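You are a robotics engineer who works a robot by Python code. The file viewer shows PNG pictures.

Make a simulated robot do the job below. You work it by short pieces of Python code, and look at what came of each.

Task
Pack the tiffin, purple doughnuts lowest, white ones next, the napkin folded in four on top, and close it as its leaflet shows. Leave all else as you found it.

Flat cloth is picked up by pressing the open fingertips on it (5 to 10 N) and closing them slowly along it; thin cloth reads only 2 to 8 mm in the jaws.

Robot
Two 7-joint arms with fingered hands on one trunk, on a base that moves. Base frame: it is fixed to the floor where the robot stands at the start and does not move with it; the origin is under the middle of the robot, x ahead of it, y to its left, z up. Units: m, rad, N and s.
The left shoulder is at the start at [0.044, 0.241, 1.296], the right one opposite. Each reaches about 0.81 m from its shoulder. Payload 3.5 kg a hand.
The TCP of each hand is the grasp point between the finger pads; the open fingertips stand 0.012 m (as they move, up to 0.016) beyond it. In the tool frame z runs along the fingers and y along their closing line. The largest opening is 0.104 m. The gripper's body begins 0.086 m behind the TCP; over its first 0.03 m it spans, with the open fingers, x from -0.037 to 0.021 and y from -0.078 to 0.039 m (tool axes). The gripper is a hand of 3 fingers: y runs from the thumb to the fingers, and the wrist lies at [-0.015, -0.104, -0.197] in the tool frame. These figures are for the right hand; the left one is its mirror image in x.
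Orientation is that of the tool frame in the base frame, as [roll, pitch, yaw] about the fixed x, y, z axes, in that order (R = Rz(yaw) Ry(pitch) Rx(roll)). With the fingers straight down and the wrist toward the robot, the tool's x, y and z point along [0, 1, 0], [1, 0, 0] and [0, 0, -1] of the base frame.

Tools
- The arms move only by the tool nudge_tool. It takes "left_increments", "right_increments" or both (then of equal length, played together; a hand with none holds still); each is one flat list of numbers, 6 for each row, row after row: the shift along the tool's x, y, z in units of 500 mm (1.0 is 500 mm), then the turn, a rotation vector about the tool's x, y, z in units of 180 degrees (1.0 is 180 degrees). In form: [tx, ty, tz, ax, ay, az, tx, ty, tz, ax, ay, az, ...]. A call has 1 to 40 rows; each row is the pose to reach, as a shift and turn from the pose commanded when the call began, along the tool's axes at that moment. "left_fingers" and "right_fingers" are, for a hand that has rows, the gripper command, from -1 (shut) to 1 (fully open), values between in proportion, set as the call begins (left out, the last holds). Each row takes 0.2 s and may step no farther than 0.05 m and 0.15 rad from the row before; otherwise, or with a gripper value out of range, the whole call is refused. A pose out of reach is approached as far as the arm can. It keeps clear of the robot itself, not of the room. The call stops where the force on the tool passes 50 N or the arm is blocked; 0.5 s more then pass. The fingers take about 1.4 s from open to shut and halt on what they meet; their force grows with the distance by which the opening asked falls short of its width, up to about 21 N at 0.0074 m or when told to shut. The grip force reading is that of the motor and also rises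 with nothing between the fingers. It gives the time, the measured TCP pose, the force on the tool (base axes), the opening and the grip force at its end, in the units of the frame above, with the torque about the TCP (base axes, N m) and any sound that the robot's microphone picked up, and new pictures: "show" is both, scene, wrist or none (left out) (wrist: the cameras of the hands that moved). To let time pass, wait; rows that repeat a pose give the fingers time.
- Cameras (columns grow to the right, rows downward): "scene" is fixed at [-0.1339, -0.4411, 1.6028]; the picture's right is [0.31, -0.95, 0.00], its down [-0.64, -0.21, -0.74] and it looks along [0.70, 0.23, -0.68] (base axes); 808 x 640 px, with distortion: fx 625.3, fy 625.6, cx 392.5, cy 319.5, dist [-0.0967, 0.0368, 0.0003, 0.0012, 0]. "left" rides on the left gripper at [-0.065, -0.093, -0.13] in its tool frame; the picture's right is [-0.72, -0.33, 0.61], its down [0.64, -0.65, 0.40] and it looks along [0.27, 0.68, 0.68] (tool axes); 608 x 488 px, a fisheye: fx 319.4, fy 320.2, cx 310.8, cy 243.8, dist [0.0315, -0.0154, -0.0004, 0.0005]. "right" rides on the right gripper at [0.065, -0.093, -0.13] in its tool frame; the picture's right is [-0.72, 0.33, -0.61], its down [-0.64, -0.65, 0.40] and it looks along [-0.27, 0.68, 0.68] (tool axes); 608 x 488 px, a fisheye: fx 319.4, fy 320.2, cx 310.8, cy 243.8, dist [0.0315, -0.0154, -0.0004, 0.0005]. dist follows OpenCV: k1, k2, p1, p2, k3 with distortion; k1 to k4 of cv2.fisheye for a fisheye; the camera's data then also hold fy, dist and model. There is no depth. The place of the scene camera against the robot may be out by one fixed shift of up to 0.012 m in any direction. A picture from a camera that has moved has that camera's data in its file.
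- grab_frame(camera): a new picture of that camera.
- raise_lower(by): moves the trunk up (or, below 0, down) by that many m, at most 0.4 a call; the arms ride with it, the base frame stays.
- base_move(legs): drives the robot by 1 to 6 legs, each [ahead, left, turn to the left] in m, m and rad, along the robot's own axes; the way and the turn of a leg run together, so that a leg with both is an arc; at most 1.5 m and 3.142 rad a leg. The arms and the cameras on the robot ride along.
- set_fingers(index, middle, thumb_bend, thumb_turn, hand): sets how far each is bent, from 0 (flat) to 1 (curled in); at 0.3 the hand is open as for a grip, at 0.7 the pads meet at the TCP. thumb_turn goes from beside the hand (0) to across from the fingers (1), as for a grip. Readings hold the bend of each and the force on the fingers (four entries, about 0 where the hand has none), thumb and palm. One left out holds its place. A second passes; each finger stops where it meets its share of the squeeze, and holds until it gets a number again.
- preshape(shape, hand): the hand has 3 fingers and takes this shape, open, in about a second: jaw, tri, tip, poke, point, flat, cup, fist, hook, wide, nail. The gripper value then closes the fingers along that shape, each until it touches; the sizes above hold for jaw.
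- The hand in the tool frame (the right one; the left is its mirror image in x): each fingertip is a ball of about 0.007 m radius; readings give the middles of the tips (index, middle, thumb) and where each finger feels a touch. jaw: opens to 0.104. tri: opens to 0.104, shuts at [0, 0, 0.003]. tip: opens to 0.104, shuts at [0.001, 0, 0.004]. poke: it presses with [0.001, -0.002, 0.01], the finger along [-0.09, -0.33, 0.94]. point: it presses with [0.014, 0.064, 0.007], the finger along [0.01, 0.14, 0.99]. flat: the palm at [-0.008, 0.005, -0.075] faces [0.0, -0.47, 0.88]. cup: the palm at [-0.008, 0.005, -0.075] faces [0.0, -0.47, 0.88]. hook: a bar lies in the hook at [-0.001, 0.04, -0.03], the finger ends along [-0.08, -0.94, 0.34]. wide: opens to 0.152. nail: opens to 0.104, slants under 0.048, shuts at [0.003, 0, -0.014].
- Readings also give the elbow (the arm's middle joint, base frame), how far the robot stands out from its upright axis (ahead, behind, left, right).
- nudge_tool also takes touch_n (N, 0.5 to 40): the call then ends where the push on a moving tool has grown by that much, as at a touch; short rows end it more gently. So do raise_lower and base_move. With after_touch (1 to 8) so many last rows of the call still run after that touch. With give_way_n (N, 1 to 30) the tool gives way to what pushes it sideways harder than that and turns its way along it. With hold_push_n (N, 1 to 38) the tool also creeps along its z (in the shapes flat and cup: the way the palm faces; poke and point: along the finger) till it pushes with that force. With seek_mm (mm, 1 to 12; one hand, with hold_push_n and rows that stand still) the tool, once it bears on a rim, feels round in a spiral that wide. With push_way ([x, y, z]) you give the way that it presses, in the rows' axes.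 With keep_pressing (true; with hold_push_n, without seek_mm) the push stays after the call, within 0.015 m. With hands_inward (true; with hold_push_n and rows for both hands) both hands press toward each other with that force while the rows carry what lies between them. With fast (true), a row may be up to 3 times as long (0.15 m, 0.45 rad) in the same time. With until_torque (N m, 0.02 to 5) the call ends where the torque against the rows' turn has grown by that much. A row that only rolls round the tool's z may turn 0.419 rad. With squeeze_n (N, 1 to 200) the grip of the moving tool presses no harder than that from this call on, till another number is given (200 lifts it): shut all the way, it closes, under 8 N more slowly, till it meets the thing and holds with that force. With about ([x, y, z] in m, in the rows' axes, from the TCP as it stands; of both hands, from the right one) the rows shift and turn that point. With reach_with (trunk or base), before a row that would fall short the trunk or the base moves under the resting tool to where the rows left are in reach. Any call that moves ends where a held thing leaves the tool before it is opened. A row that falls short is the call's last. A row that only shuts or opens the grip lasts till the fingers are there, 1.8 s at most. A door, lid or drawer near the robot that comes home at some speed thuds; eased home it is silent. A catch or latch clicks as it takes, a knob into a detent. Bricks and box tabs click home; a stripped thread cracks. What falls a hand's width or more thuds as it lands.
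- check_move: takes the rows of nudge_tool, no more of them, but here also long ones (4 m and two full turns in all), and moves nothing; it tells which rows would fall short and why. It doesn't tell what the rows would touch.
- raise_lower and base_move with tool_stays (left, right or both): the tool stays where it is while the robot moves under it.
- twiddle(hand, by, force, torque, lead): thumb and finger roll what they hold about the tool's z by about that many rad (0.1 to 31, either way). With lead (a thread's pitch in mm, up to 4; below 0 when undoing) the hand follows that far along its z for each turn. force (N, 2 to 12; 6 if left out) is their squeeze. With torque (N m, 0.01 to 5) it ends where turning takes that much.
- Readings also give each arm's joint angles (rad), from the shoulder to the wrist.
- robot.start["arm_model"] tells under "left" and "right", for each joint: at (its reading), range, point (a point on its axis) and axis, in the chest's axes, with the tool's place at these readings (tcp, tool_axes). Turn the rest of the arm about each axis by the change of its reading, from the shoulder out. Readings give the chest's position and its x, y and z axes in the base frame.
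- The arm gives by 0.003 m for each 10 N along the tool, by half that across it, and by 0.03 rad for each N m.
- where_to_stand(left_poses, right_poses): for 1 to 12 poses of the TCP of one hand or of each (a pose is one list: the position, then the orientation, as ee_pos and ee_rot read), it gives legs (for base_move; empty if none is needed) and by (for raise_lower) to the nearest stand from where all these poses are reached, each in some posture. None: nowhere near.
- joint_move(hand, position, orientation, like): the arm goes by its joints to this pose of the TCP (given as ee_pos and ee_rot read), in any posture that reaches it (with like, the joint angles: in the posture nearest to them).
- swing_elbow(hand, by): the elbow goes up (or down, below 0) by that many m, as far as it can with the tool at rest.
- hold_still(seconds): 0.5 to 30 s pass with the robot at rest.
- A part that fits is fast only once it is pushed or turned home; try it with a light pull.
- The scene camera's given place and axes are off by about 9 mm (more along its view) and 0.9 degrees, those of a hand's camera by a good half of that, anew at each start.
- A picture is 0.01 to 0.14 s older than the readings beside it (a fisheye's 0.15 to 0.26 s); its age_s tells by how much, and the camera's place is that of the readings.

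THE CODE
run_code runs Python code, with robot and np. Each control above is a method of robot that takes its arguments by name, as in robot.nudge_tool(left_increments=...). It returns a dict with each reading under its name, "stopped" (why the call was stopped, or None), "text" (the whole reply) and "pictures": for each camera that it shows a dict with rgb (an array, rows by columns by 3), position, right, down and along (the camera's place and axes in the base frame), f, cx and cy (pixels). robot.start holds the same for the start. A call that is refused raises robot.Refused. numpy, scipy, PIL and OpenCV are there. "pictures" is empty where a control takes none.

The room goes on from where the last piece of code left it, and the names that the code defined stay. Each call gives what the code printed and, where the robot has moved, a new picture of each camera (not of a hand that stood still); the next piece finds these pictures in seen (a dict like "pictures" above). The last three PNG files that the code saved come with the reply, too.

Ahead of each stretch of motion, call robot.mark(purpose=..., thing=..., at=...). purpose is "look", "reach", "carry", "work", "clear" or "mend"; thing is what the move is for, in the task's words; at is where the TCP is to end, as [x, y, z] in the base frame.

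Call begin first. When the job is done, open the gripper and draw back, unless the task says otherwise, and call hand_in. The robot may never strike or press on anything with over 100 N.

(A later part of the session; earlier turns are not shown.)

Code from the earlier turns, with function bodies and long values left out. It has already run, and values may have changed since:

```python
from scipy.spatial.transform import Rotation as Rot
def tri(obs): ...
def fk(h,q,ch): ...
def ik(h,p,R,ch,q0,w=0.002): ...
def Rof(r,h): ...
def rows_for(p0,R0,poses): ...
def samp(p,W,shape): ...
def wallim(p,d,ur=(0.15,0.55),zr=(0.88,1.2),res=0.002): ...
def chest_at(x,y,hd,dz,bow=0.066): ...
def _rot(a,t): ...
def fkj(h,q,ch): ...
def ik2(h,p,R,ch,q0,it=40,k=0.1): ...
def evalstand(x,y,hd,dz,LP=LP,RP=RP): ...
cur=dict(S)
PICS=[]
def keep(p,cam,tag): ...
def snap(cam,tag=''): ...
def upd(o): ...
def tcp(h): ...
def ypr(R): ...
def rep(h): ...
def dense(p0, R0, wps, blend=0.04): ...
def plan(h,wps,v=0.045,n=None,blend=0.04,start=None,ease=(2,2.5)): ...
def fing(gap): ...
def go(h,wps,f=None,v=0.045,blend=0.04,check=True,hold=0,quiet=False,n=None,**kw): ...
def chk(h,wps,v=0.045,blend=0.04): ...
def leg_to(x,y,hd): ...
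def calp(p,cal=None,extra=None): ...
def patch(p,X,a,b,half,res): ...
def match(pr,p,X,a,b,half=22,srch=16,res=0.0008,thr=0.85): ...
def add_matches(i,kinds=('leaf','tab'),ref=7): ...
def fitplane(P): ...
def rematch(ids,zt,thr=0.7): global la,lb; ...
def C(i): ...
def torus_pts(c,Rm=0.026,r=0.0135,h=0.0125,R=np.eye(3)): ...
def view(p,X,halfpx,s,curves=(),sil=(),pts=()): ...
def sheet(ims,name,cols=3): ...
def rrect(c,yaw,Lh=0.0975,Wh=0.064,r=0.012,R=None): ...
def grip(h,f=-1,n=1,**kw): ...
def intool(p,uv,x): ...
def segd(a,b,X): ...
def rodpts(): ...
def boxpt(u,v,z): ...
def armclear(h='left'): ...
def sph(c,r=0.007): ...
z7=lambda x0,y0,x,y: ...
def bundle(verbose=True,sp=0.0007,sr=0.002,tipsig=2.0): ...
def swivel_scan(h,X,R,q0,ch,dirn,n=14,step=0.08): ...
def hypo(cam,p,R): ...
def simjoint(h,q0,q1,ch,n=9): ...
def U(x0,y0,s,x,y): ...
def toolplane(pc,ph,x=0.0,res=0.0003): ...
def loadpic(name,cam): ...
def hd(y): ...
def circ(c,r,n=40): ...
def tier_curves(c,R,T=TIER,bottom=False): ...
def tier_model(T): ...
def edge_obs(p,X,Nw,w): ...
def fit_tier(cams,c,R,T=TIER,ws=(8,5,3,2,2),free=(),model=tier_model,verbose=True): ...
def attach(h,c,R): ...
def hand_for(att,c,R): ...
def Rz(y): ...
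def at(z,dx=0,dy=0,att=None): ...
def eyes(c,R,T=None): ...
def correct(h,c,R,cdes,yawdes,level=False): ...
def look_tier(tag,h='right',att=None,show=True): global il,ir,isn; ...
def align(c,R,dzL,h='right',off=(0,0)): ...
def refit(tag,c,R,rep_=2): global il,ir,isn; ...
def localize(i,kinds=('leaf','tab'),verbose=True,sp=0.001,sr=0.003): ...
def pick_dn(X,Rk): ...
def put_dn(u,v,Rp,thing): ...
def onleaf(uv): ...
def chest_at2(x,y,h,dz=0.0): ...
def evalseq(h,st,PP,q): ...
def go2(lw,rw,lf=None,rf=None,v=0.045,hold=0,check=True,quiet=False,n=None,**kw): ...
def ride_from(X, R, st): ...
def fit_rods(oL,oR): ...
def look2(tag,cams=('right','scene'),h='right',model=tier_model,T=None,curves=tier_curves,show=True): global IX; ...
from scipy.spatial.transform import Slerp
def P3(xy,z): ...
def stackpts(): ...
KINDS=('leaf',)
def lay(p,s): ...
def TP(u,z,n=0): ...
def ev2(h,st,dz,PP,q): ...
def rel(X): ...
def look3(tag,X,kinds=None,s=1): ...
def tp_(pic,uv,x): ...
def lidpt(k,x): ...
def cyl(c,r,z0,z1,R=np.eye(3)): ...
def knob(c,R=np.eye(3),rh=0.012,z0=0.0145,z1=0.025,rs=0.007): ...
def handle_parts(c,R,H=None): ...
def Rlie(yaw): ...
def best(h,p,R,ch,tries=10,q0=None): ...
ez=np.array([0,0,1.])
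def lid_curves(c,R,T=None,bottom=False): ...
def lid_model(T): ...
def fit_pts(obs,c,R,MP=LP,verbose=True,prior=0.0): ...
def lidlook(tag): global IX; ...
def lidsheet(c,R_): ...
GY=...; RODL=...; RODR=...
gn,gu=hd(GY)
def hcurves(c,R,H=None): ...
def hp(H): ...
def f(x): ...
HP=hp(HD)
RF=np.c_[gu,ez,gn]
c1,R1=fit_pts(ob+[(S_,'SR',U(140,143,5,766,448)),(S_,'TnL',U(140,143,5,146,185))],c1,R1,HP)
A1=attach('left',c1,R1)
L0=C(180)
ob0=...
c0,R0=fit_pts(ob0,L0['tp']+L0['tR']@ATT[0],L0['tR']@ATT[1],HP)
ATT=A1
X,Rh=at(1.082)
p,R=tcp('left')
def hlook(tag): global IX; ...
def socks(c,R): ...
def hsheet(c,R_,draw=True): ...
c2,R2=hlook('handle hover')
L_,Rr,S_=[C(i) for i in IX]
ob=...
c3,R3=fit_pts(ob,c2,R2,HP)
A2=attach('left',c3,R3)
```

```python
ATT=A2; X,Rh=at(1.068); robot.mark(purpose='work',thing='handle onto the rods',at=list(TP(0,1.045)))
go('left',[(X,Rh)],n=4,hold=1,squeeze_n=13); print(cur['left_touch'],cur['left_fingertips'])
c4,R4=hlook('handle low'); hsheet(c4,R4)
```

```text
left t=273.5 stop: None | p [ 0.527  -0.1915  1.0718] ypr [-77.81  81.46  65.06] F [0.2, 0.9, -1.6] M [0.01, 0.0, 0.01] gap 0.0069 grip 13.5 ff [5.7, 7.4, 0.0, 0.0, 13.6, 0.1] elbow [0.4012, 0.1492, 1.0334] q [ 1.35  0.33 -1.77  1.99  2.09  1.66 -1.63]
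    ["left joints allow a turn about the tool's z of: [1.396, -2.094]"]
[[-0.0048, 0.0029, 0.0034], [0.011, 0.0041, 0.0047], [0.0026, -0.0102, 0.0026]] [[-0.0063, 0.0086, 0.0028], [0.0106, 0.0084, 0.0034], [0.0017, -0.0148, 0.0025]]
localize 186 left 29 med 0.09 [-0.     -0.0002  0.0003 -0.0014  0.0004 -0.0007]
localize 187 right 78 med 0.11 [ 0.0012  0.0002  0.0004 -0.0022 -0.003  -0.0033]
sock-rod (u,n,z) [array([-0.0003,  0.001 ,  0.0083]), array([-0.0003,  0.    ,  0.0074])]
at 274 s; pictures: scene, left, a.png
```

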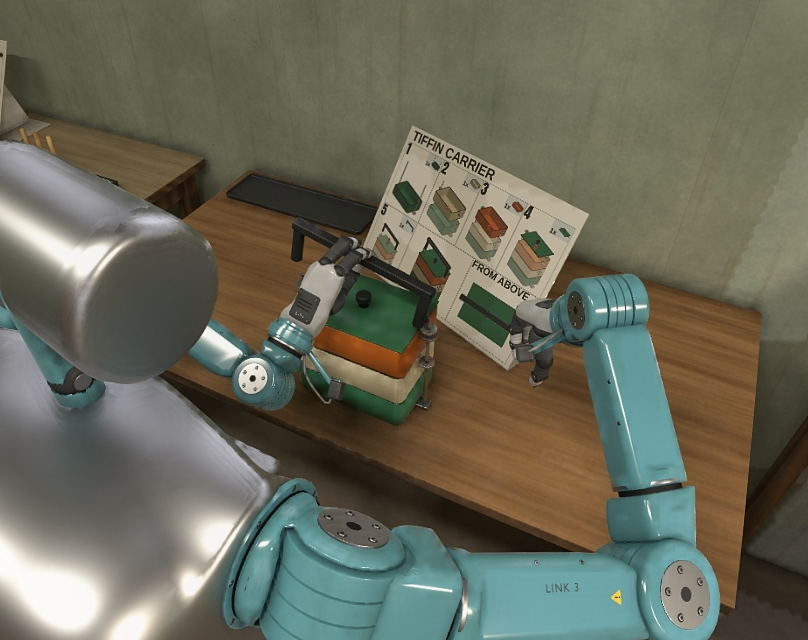

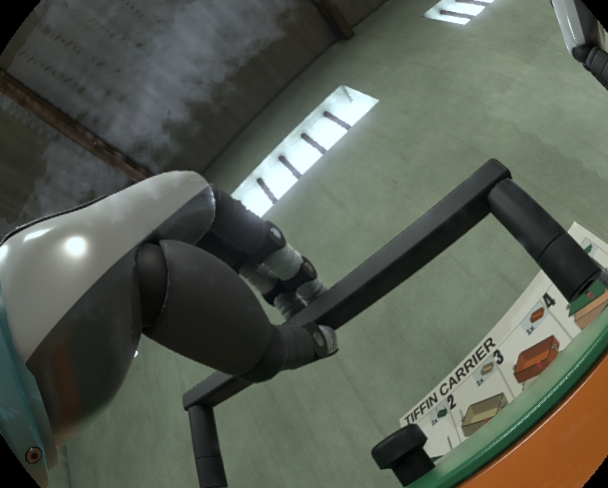

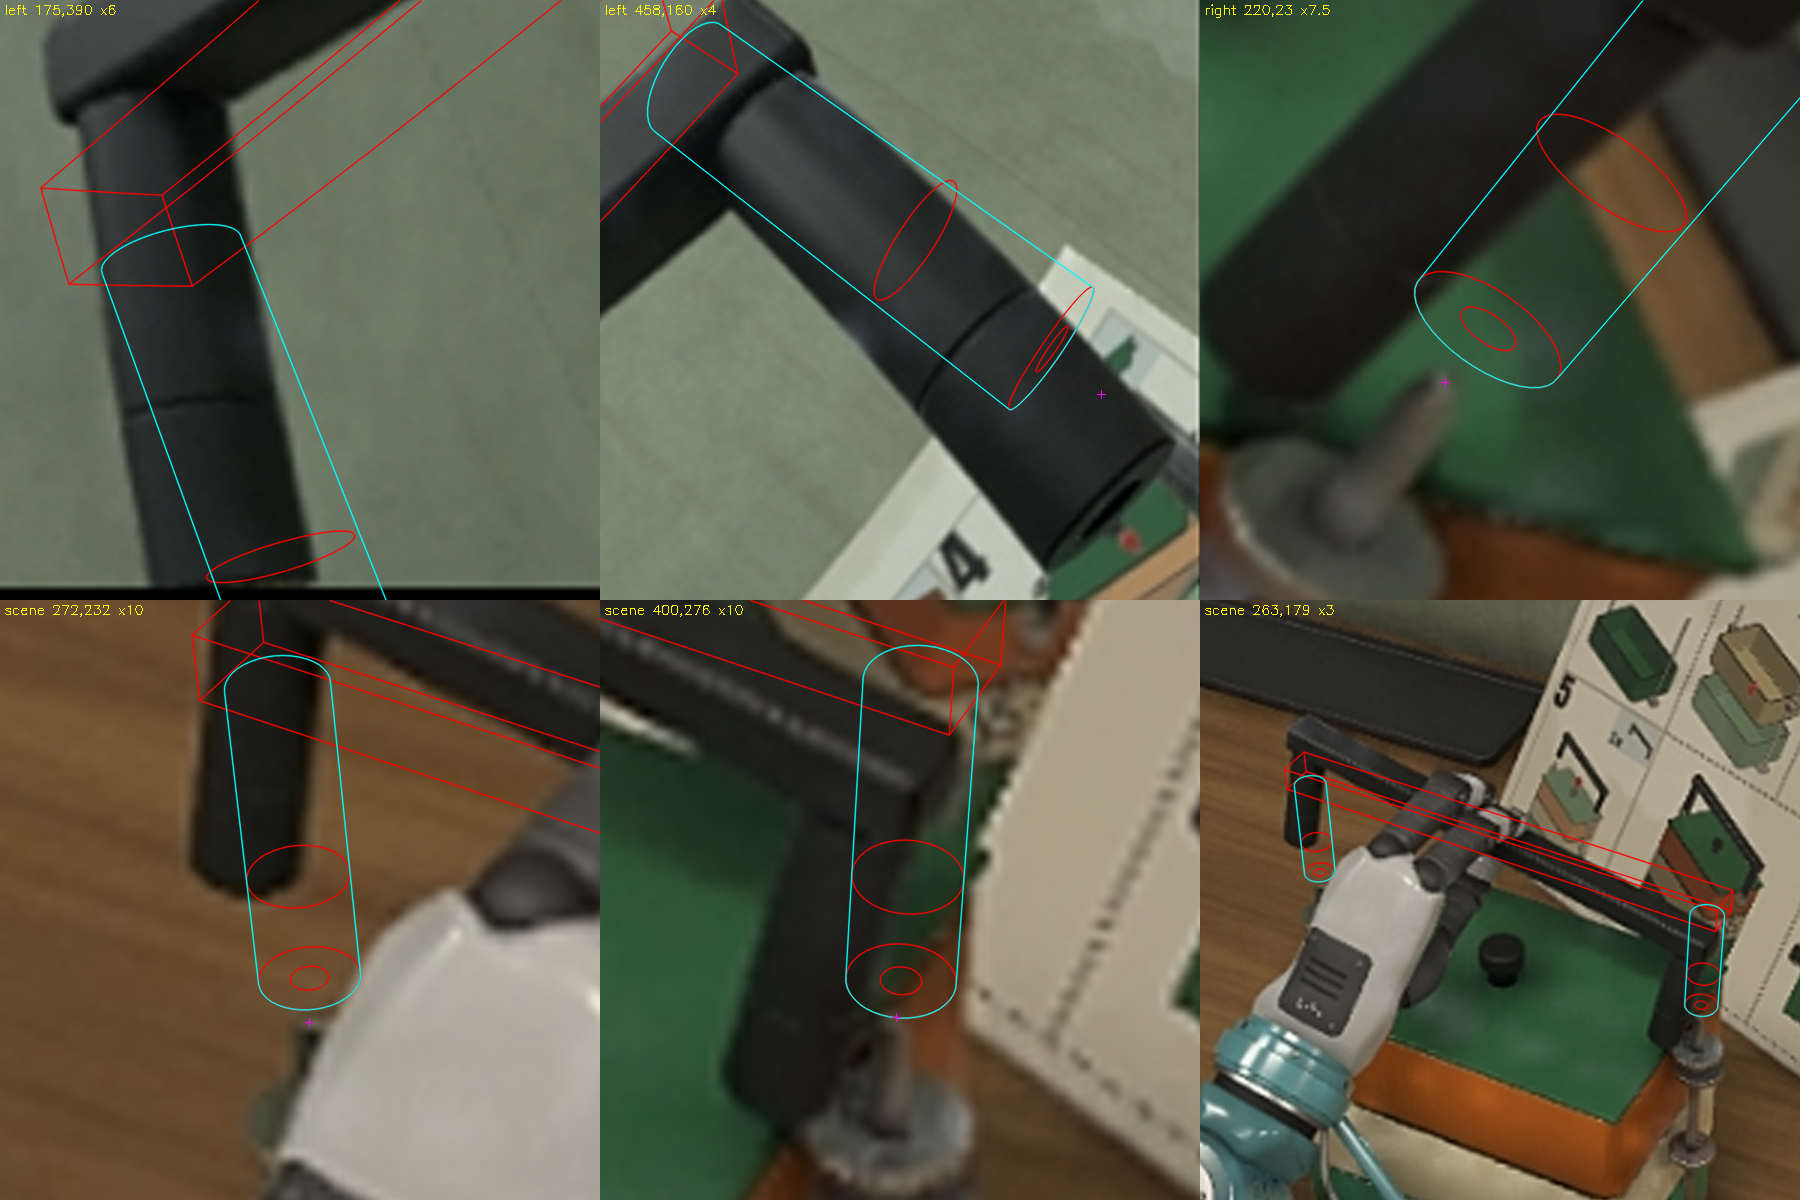

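```python
L_,Rr,S_=[C(i) for i in IX]
ob=[(L_,'TnL',U(175,390,6,46,28)),(L_,'BnL',U(175,390,6,56,120)),(L_,'GL',U(175,390,6,202,406)),(L_,'SR',U(458,160,4,511,502)),(L_,'GR',U(458,160,4,378,352)),(L_,'TnR',(493,157.5)),(L_,'BnR',U(458,160,4,208,45)),(Rr,'SR',U(220,23,7.5,72,345)),(S_,'SL',U(272,232,10,245,267)),(S_,'SR',U(400,276,10,180,488))]
c5,R5=fit_pts(ob,c4,R4,HP); A3=attach('left',c5,R5); print(A3[0],np.degrees(Rot.from_matrix(A3[1]@(RF.T@Rz(GY)).T).as_rotvec()).round(1))
hsheet(c5,R5)
```

```text
fit [ 0.5313 -0.1896  1.0681] [-12.     4.46   9.63] [-0.   0.3 -0.1  0.7 -0.3 -0.5  0.2  0.3  0.1 -0.9 -0.2 -0.1  0.6  0.7 -0.2 -0.8  0.4 -0.8  0.4 -0.8]
[ 0.0023 -0.0038  0.0041] [0.9 0.4 1.8]
sock-rod (u,n,z) [array([0.009 , 0.0015, 0.028 ]), array([ 0.0125, -0.0111, -0.0087])]
at 274 s; pictures: a.png
```

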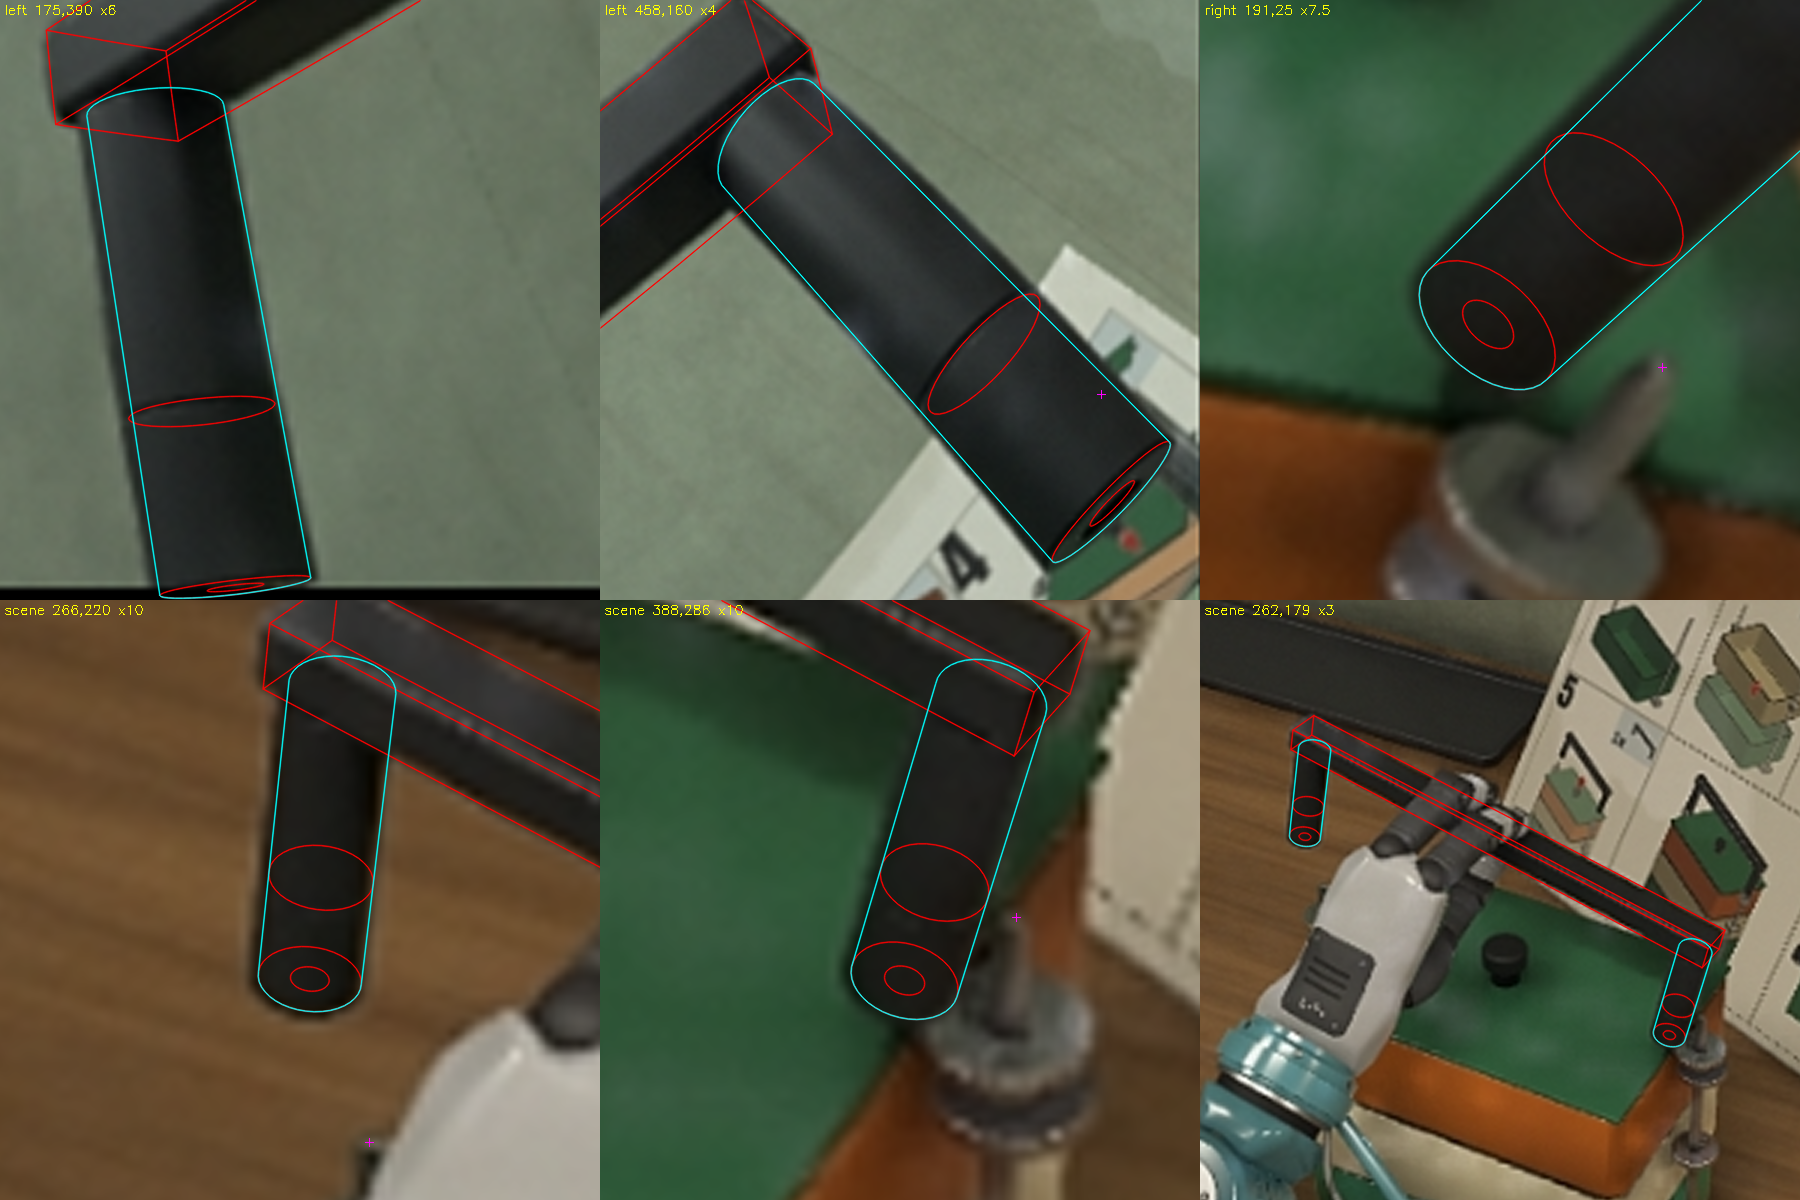

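```python
ATT=A3; X,Rh=at(1.069); p,R=tcp('left'); sl=Slerp([0,1],Rot.from_matrix([R,Rh]))
ps=[(p+[0,0,0.006],sl(0.05).as_matrix()),(p+[0,0,0.012],sl(0.25).as_matrix()),(0.5*(p+X)+[0,0,0.012],sl(0.6).as_matrix()),(X+[0,0,0.006],sl(0.92).as_matrix()),(X,Rh),(X,Rh)]
for a,B in ps: e=socks(a+B@ATT[0],B@ATT[1])[1]-RODR; print(np.array([e@gu,e@gn,e[2]]).round(4))
o=upd(robot.nudge_tool(left_increments=rows_for(p,R,ps))); rep('left'); print(cur['left_touch'],cur['left_fingertips'])
c6_,R6_=hlook('handle low2'); hsheet(c6_,R6_)
```

```text
[ 0.0118 -0.0105 -0.0019]
[ 0.009  -0.0083  0.0073]
[ 0.0045 -0.0044  0.0138]
[ 0.0009 -0.0008  0.014 ]
[0.     0.     0.0095]
[0.     0.     0.0095]
left t=275.0 stop: None | p [ 0.5264 -0.1916  1.0761] ypr [ 102.96   87.95 -112.68] F [0.4, -0.8, -1.0] M [0.01, 0.01, -0.04] gap 0.0073 grip 12.9 ff [5.4, 7.4, 0.0, 0.0, 13.3, 0.1] elbow [0.3851, 0.1259, 0.9975] q [ 1.21  0.26 -1.68  1.87  1.92  1.7  -1.55]
    ["left joints allow a turn about the tool's z of: [1.571, -1.92]"]
[[-0.0053, 0.0045, 0.0033], [0.0111, 0.0027, 0.0041], [0.0008, -0.0099, 0.0027]] [[-0.005, 0.0094, 0.0035], [0.0106, 0.0084, 0.0034], [0.0011, -0.0147, 0.0035]]
localize 189 left 29 med 0.13 [ 0.0009  0.0001 -0.0004  0.0004  0.0013  0.0003]
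localize 190 right 79 med 0.12 [ 0.0012  0.      0.     -0.0023 -0.0022 -0.0034]
sock-rod (u,n,z) [array([-0.0005, -0.0012,  0.0127]), array([-0.0005, -0.001 ,  0.0129])]
at 275 s; pictures: scene, left, a.png
```

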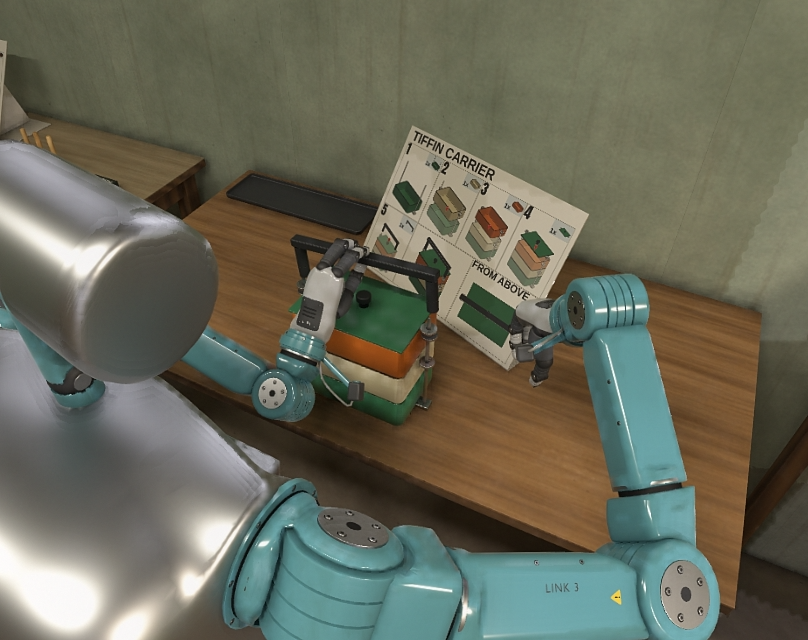

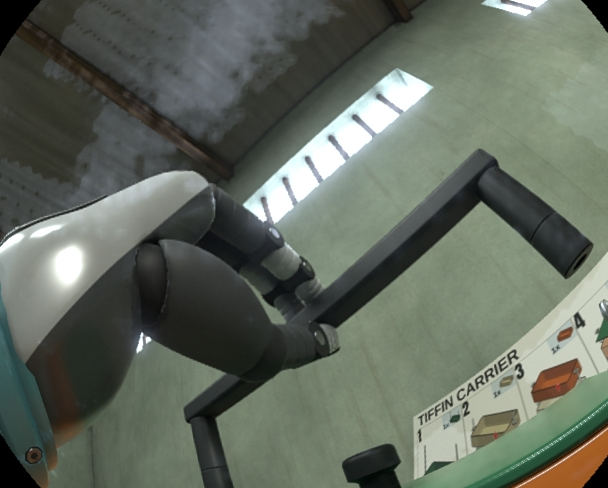

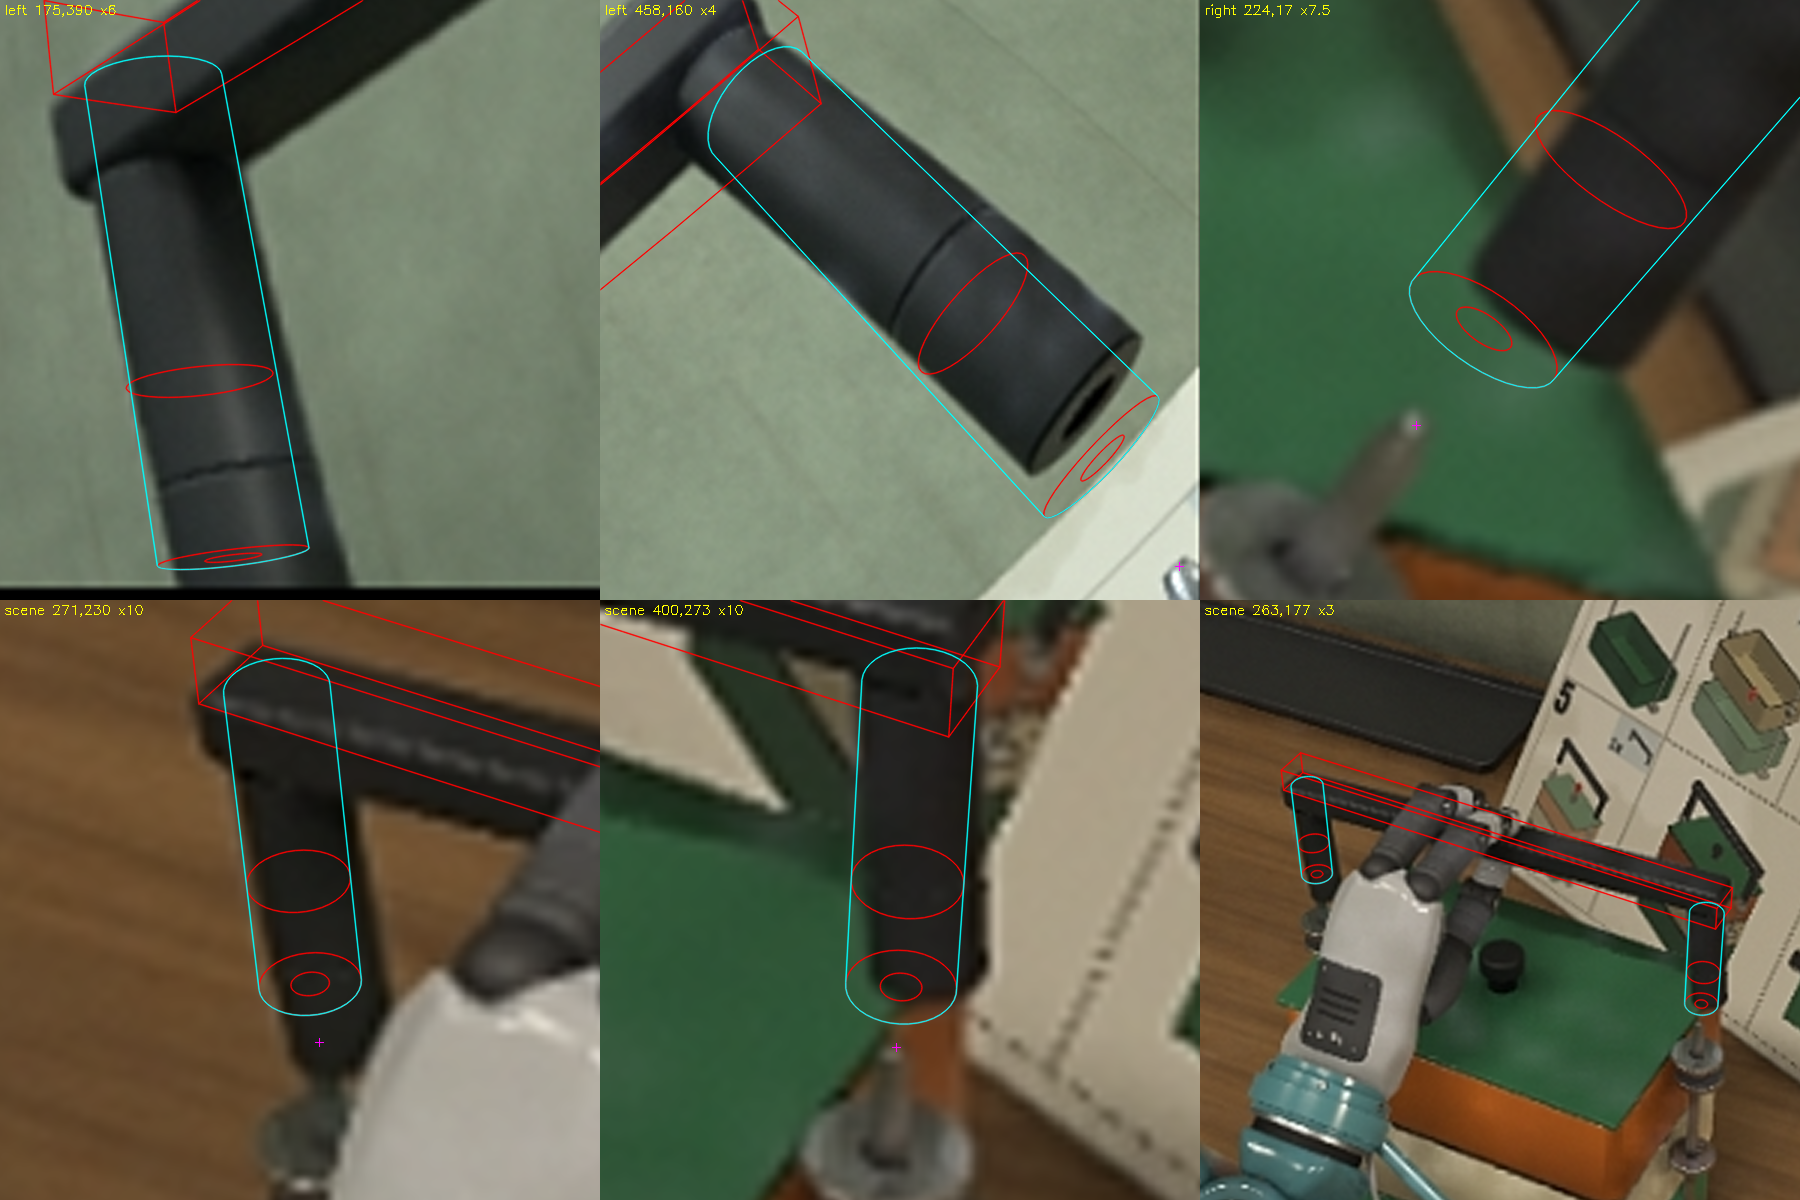

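```python
L_,Rr,S_=[C(i) for i in IX]; print([PICS[i].get('age_s') for i in IX])
ob=[(L_,'TnL',U(175,390,6,50,105)),(L_,'BnL',U(175,390,6,68,190)),(L_,'GL',U(175,390,6,235,474)),(L_,'SR',U(458,160,4,486,405)),(L_,'GR',U(458,160,4,342,269)),(L_,'TnR',(481,149)),(Rr,'SR',U(224,17,7.5,346,318)),(S_,'SL',U(271,230,10,338,452)),(S_,'TnL',U(271,230,10,193,98)),(S_,'SR',U(400,273,10,328,368))]
c7_,R7_=fit_pts(ob,c6_,R6_,HP); A4=attach('left',c7_,R7_); print(A4[0],np.degrees(Rot.from_matrix(A4[1]@(RF.T@Rz(GY)).T).as_rotvec()).round(1))
hsheet(c7_,R7_)
```

```text
[0.205, 0.224, 0.045]
fit [ 0.5322 -0.1892  1.069 ] [-8.98  0.16 -4.49] [ 0.3 -0.6 -0.2  1.  -0.3 -0.6  0.6 -0.5  0.9  0.7 -0.9  0.1 -0.1 -0.6  0.1 -0.5  0.1  0.4  0.1 -1.1]
[ 0.0036 -0.0071  0.0052] [ 0.9  0.8 -2.6]
sock-rod (u,n,z) [array([-0.0045, -0.0007,  0.0011]), array([-0.0038,  0.0011,  0.0183])]
at 275 s; pictures: a.png
```

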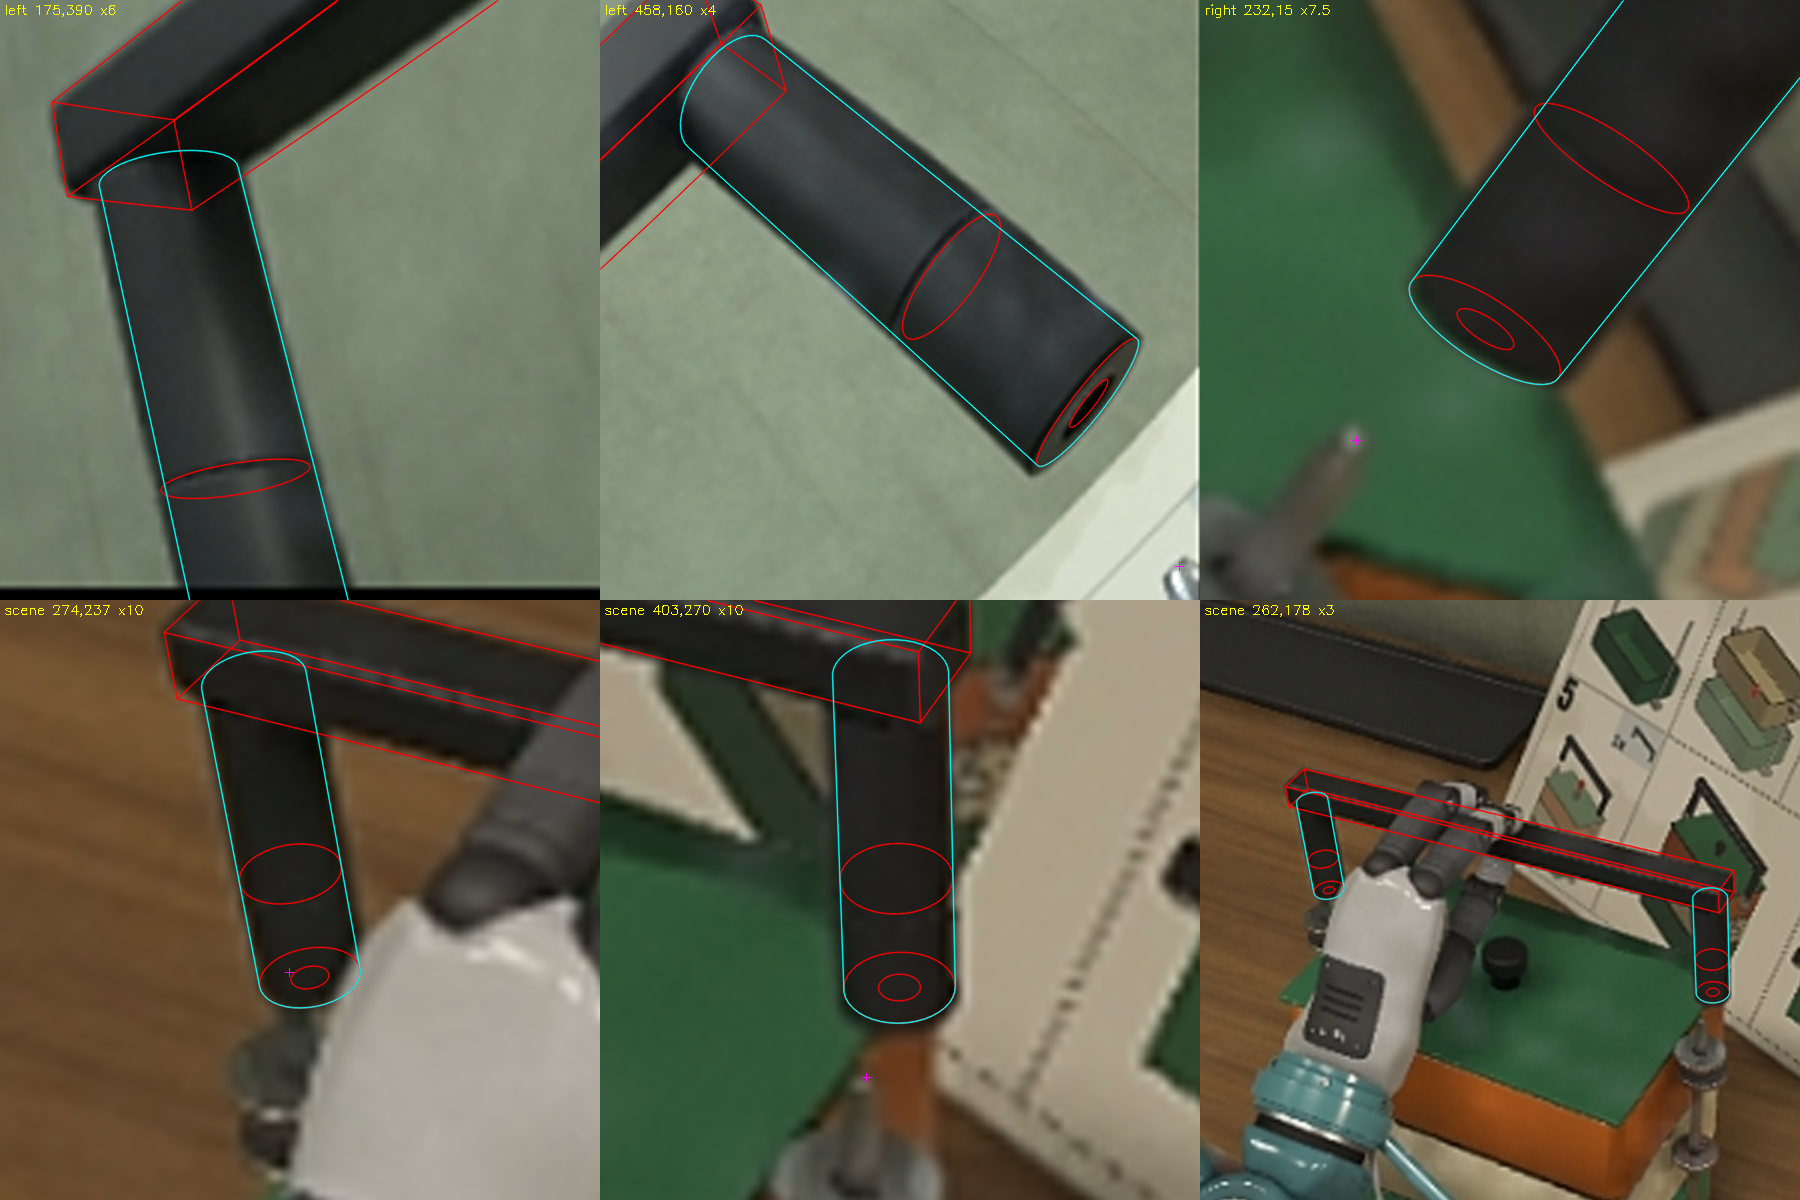

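```python
def rel_rows(h,deltas,about=None):
    # deltas: list of (dp world, rotvec world deg); turns about the world point 'about'
    p,R=tcp(h); ab=p if about is None else about; ps=[]
    for dp,rv in deltas:
        D=Rot.from_rotvec(np.radians(rv)).as_matrix(); ps.append((ab+D@(p-ab)+dp,D@R))
    return rows_for(p,R,ps)
eL=socks(c7_,R7_)[0]; yaw=np.array([0,0,-0.45])
d=[(0.003*gu+0.0005*gn,yaw),(0.0047*gu+0.0007*gn,yaw),(0.0049*gu+0.0007*gn-0.002*ez,yaw),(0.005*gu+0.0007*gn-0.004*ez,yaw)]
o=upd(robot.nudge_tool(left_increments=rel_rows('left',d,eL),touch_n=3)); rep('left'); print(cur['left_touch'],cur['left_fingertips'])
ATT=(np.array([0.003,-0.005,0.0045]),A4[1])
c8,R8=hlook('handle left in'); hsheet(c8,R8)
```

```text
left t=276.1 stop: None | p [ 0.5284 -0.1863  1.0694] ypr [ 101.41   87.97 -111.19] F [0.7, -0.6, -1.3] M [-0.03, -0.01, -0.01] gap 0.0073 grip 13.4 ff [5.7, 7.1, 0.0, 0.0, 13.4, 0.0] elbow [0.3818, 0.1342, 0.9987] q [ 1.21  0.27 -1.68  1.87  1.92  1.7  -1.53]
    ["left joints allow a turn about the tool's z of: [1.571, -2.094]"]
[[-0.0049, 0.0046, 0.0026], [0.0106, 0.0023, 0.004], [0.0004, -0.0097, 0.0032]] [[-0.005, 0.0094, 0.0035], [0.0106, 0.0084, 0.0034], [0.0011, -0.0147, 0.0035]]
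localize 192 left 28 med 0.13 [ 0.0007  0.0003  0.0004 -0.0025  0.0002 -0.0002]
localize 193 right 79 med 0.12 [ 0.0011  0.0001  0.0003 -0.0022 -0.003  -0.0034]
sock-rod (u,n,z) [array([ 0.0006, -0.0003, -0.0035]), array([0.0012, 0.0012, 0.0137])]
at 276 s; pictures: scene, left, a.png
```

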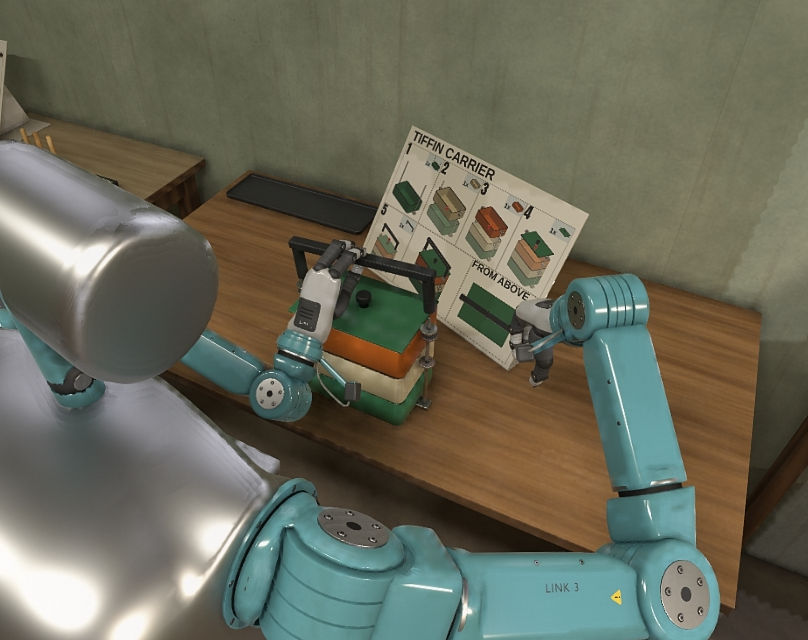

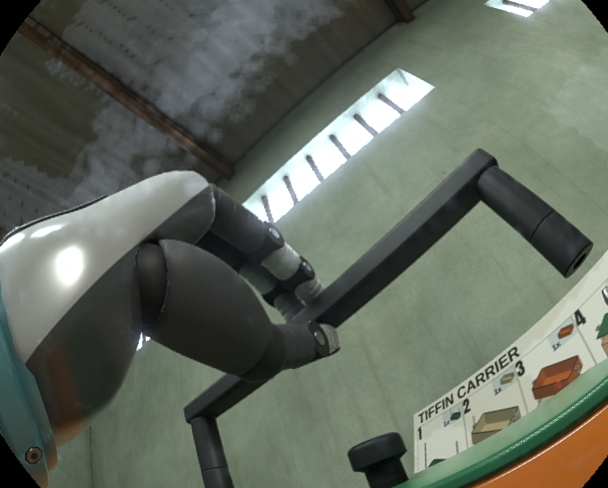

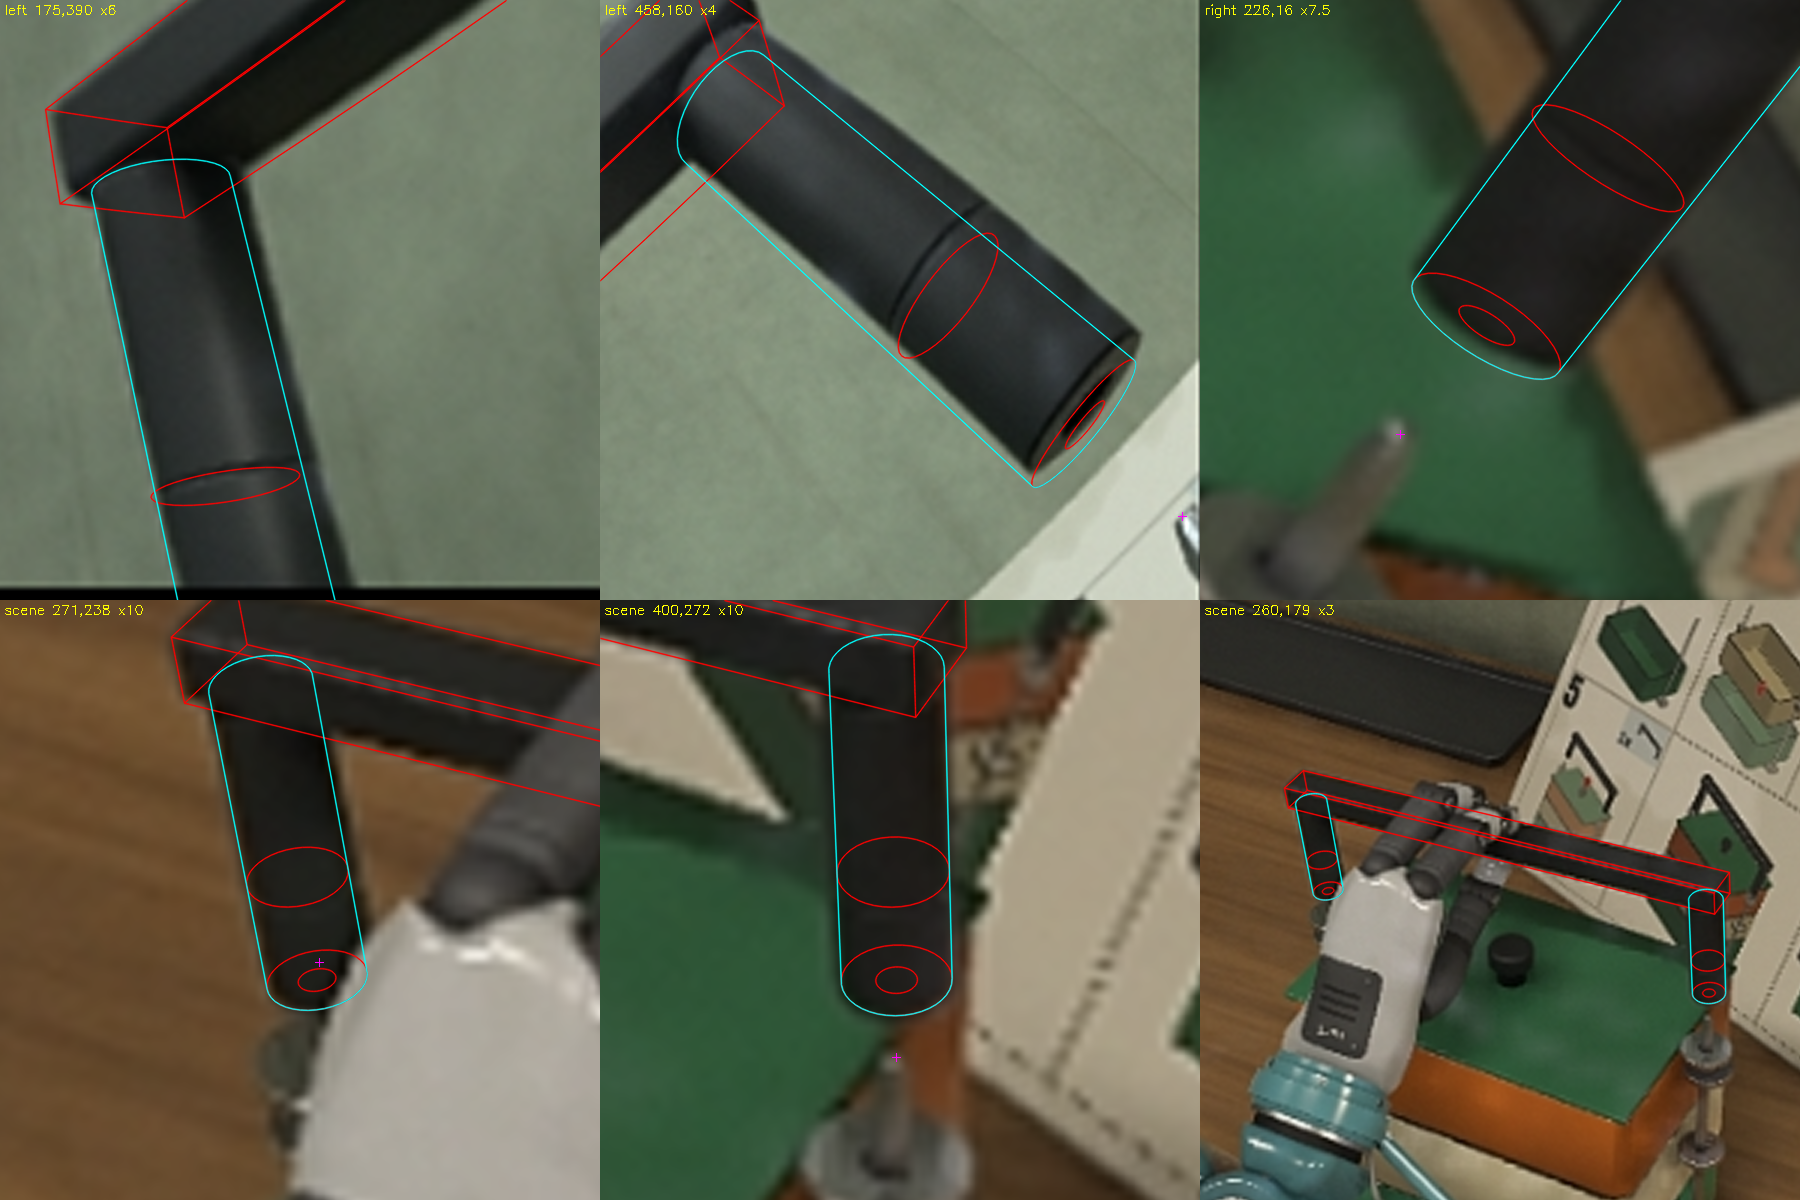

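```python
L_,Rr,S_=[C(i) for i in IX]
ob=[(L_,'TnL',U(175,390,6,50,105)),(L_,'BnL',U(175,390,6,68,190)),(L_,'GL',U(175,390,6,236,476)),(L_,'SR',U(458,160,4,485,403)),(L_,'GR',U(458,160,4,341,267)),(L_,'TnR',(481,148.7)),(Rr,'SR',U(226,16,7.5,290,312)),(S_,'SL',U(271,238,10,318,380)),(S_,'TnL',U(271,238,10,170,36)),(S_,'SR',U(400,272,10,293,383))]
c9,R9=fit_pts(ob,c8,R8,HP); A5=attach('left',c9,R9); print(A5[0],np.degrees(Rot.from_matrix(A5[1]@(RF.T@Rz(GY)).T).as_rotvec()).round(1))
rr=tri([(Rr,U(226,16,7.5,196,432)),(S_,U(400,272,10,292,461)),(L_,U(458,160,4,581,520))]); print(rr,RODR)
sr=tri([(Rr,U(226,16,7.5,290,312)),(S_,U(400,272,10,293,383)),(L_,U(458,160,4,485,403))]); d=sr[0]-rr[0]; print(sr,'sock-rod',d@gu,d@gn,d[2])
hsheet(c9,R9)
```

```text
fit [ 0.5329 -0.1854  1.0653] [-9.37  0.44 -4.68] [ 0.4 -0.5 -0.2  1.  -0.9 -0.9  0.5 -0.3  0.5  0.7 -1.9  0.  -0.2  1.2  0.6 -0.1  0.8 -0.2  0.9 -0.2]
[ 0.0018 -0.0041  0.0043] [ 1.2  0.5 -2.8]
(array([ 0.5135, -0.2979,  0.9972]), [[-0.3, 0.1], [0.1, -0.1], [0.1, 0.0]]) [ 0.5138 -0.2984  0.9975]
(array([ 0.5135, -0.2978,  1.0126]), [[-0.9, 0.3], [0.3, -0.2], [-0.8, 0.1]]) sock-rod 0.0001520508731846878 -1.7119432790842596e-05 0.015357219724300708
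sock-rod (u,n,z) [array([-0.0009, -0.0003, -0.003 ]), array([-0.0001,  0.0001,  0.015 ])]
at 276 s; pictures: a.png
```

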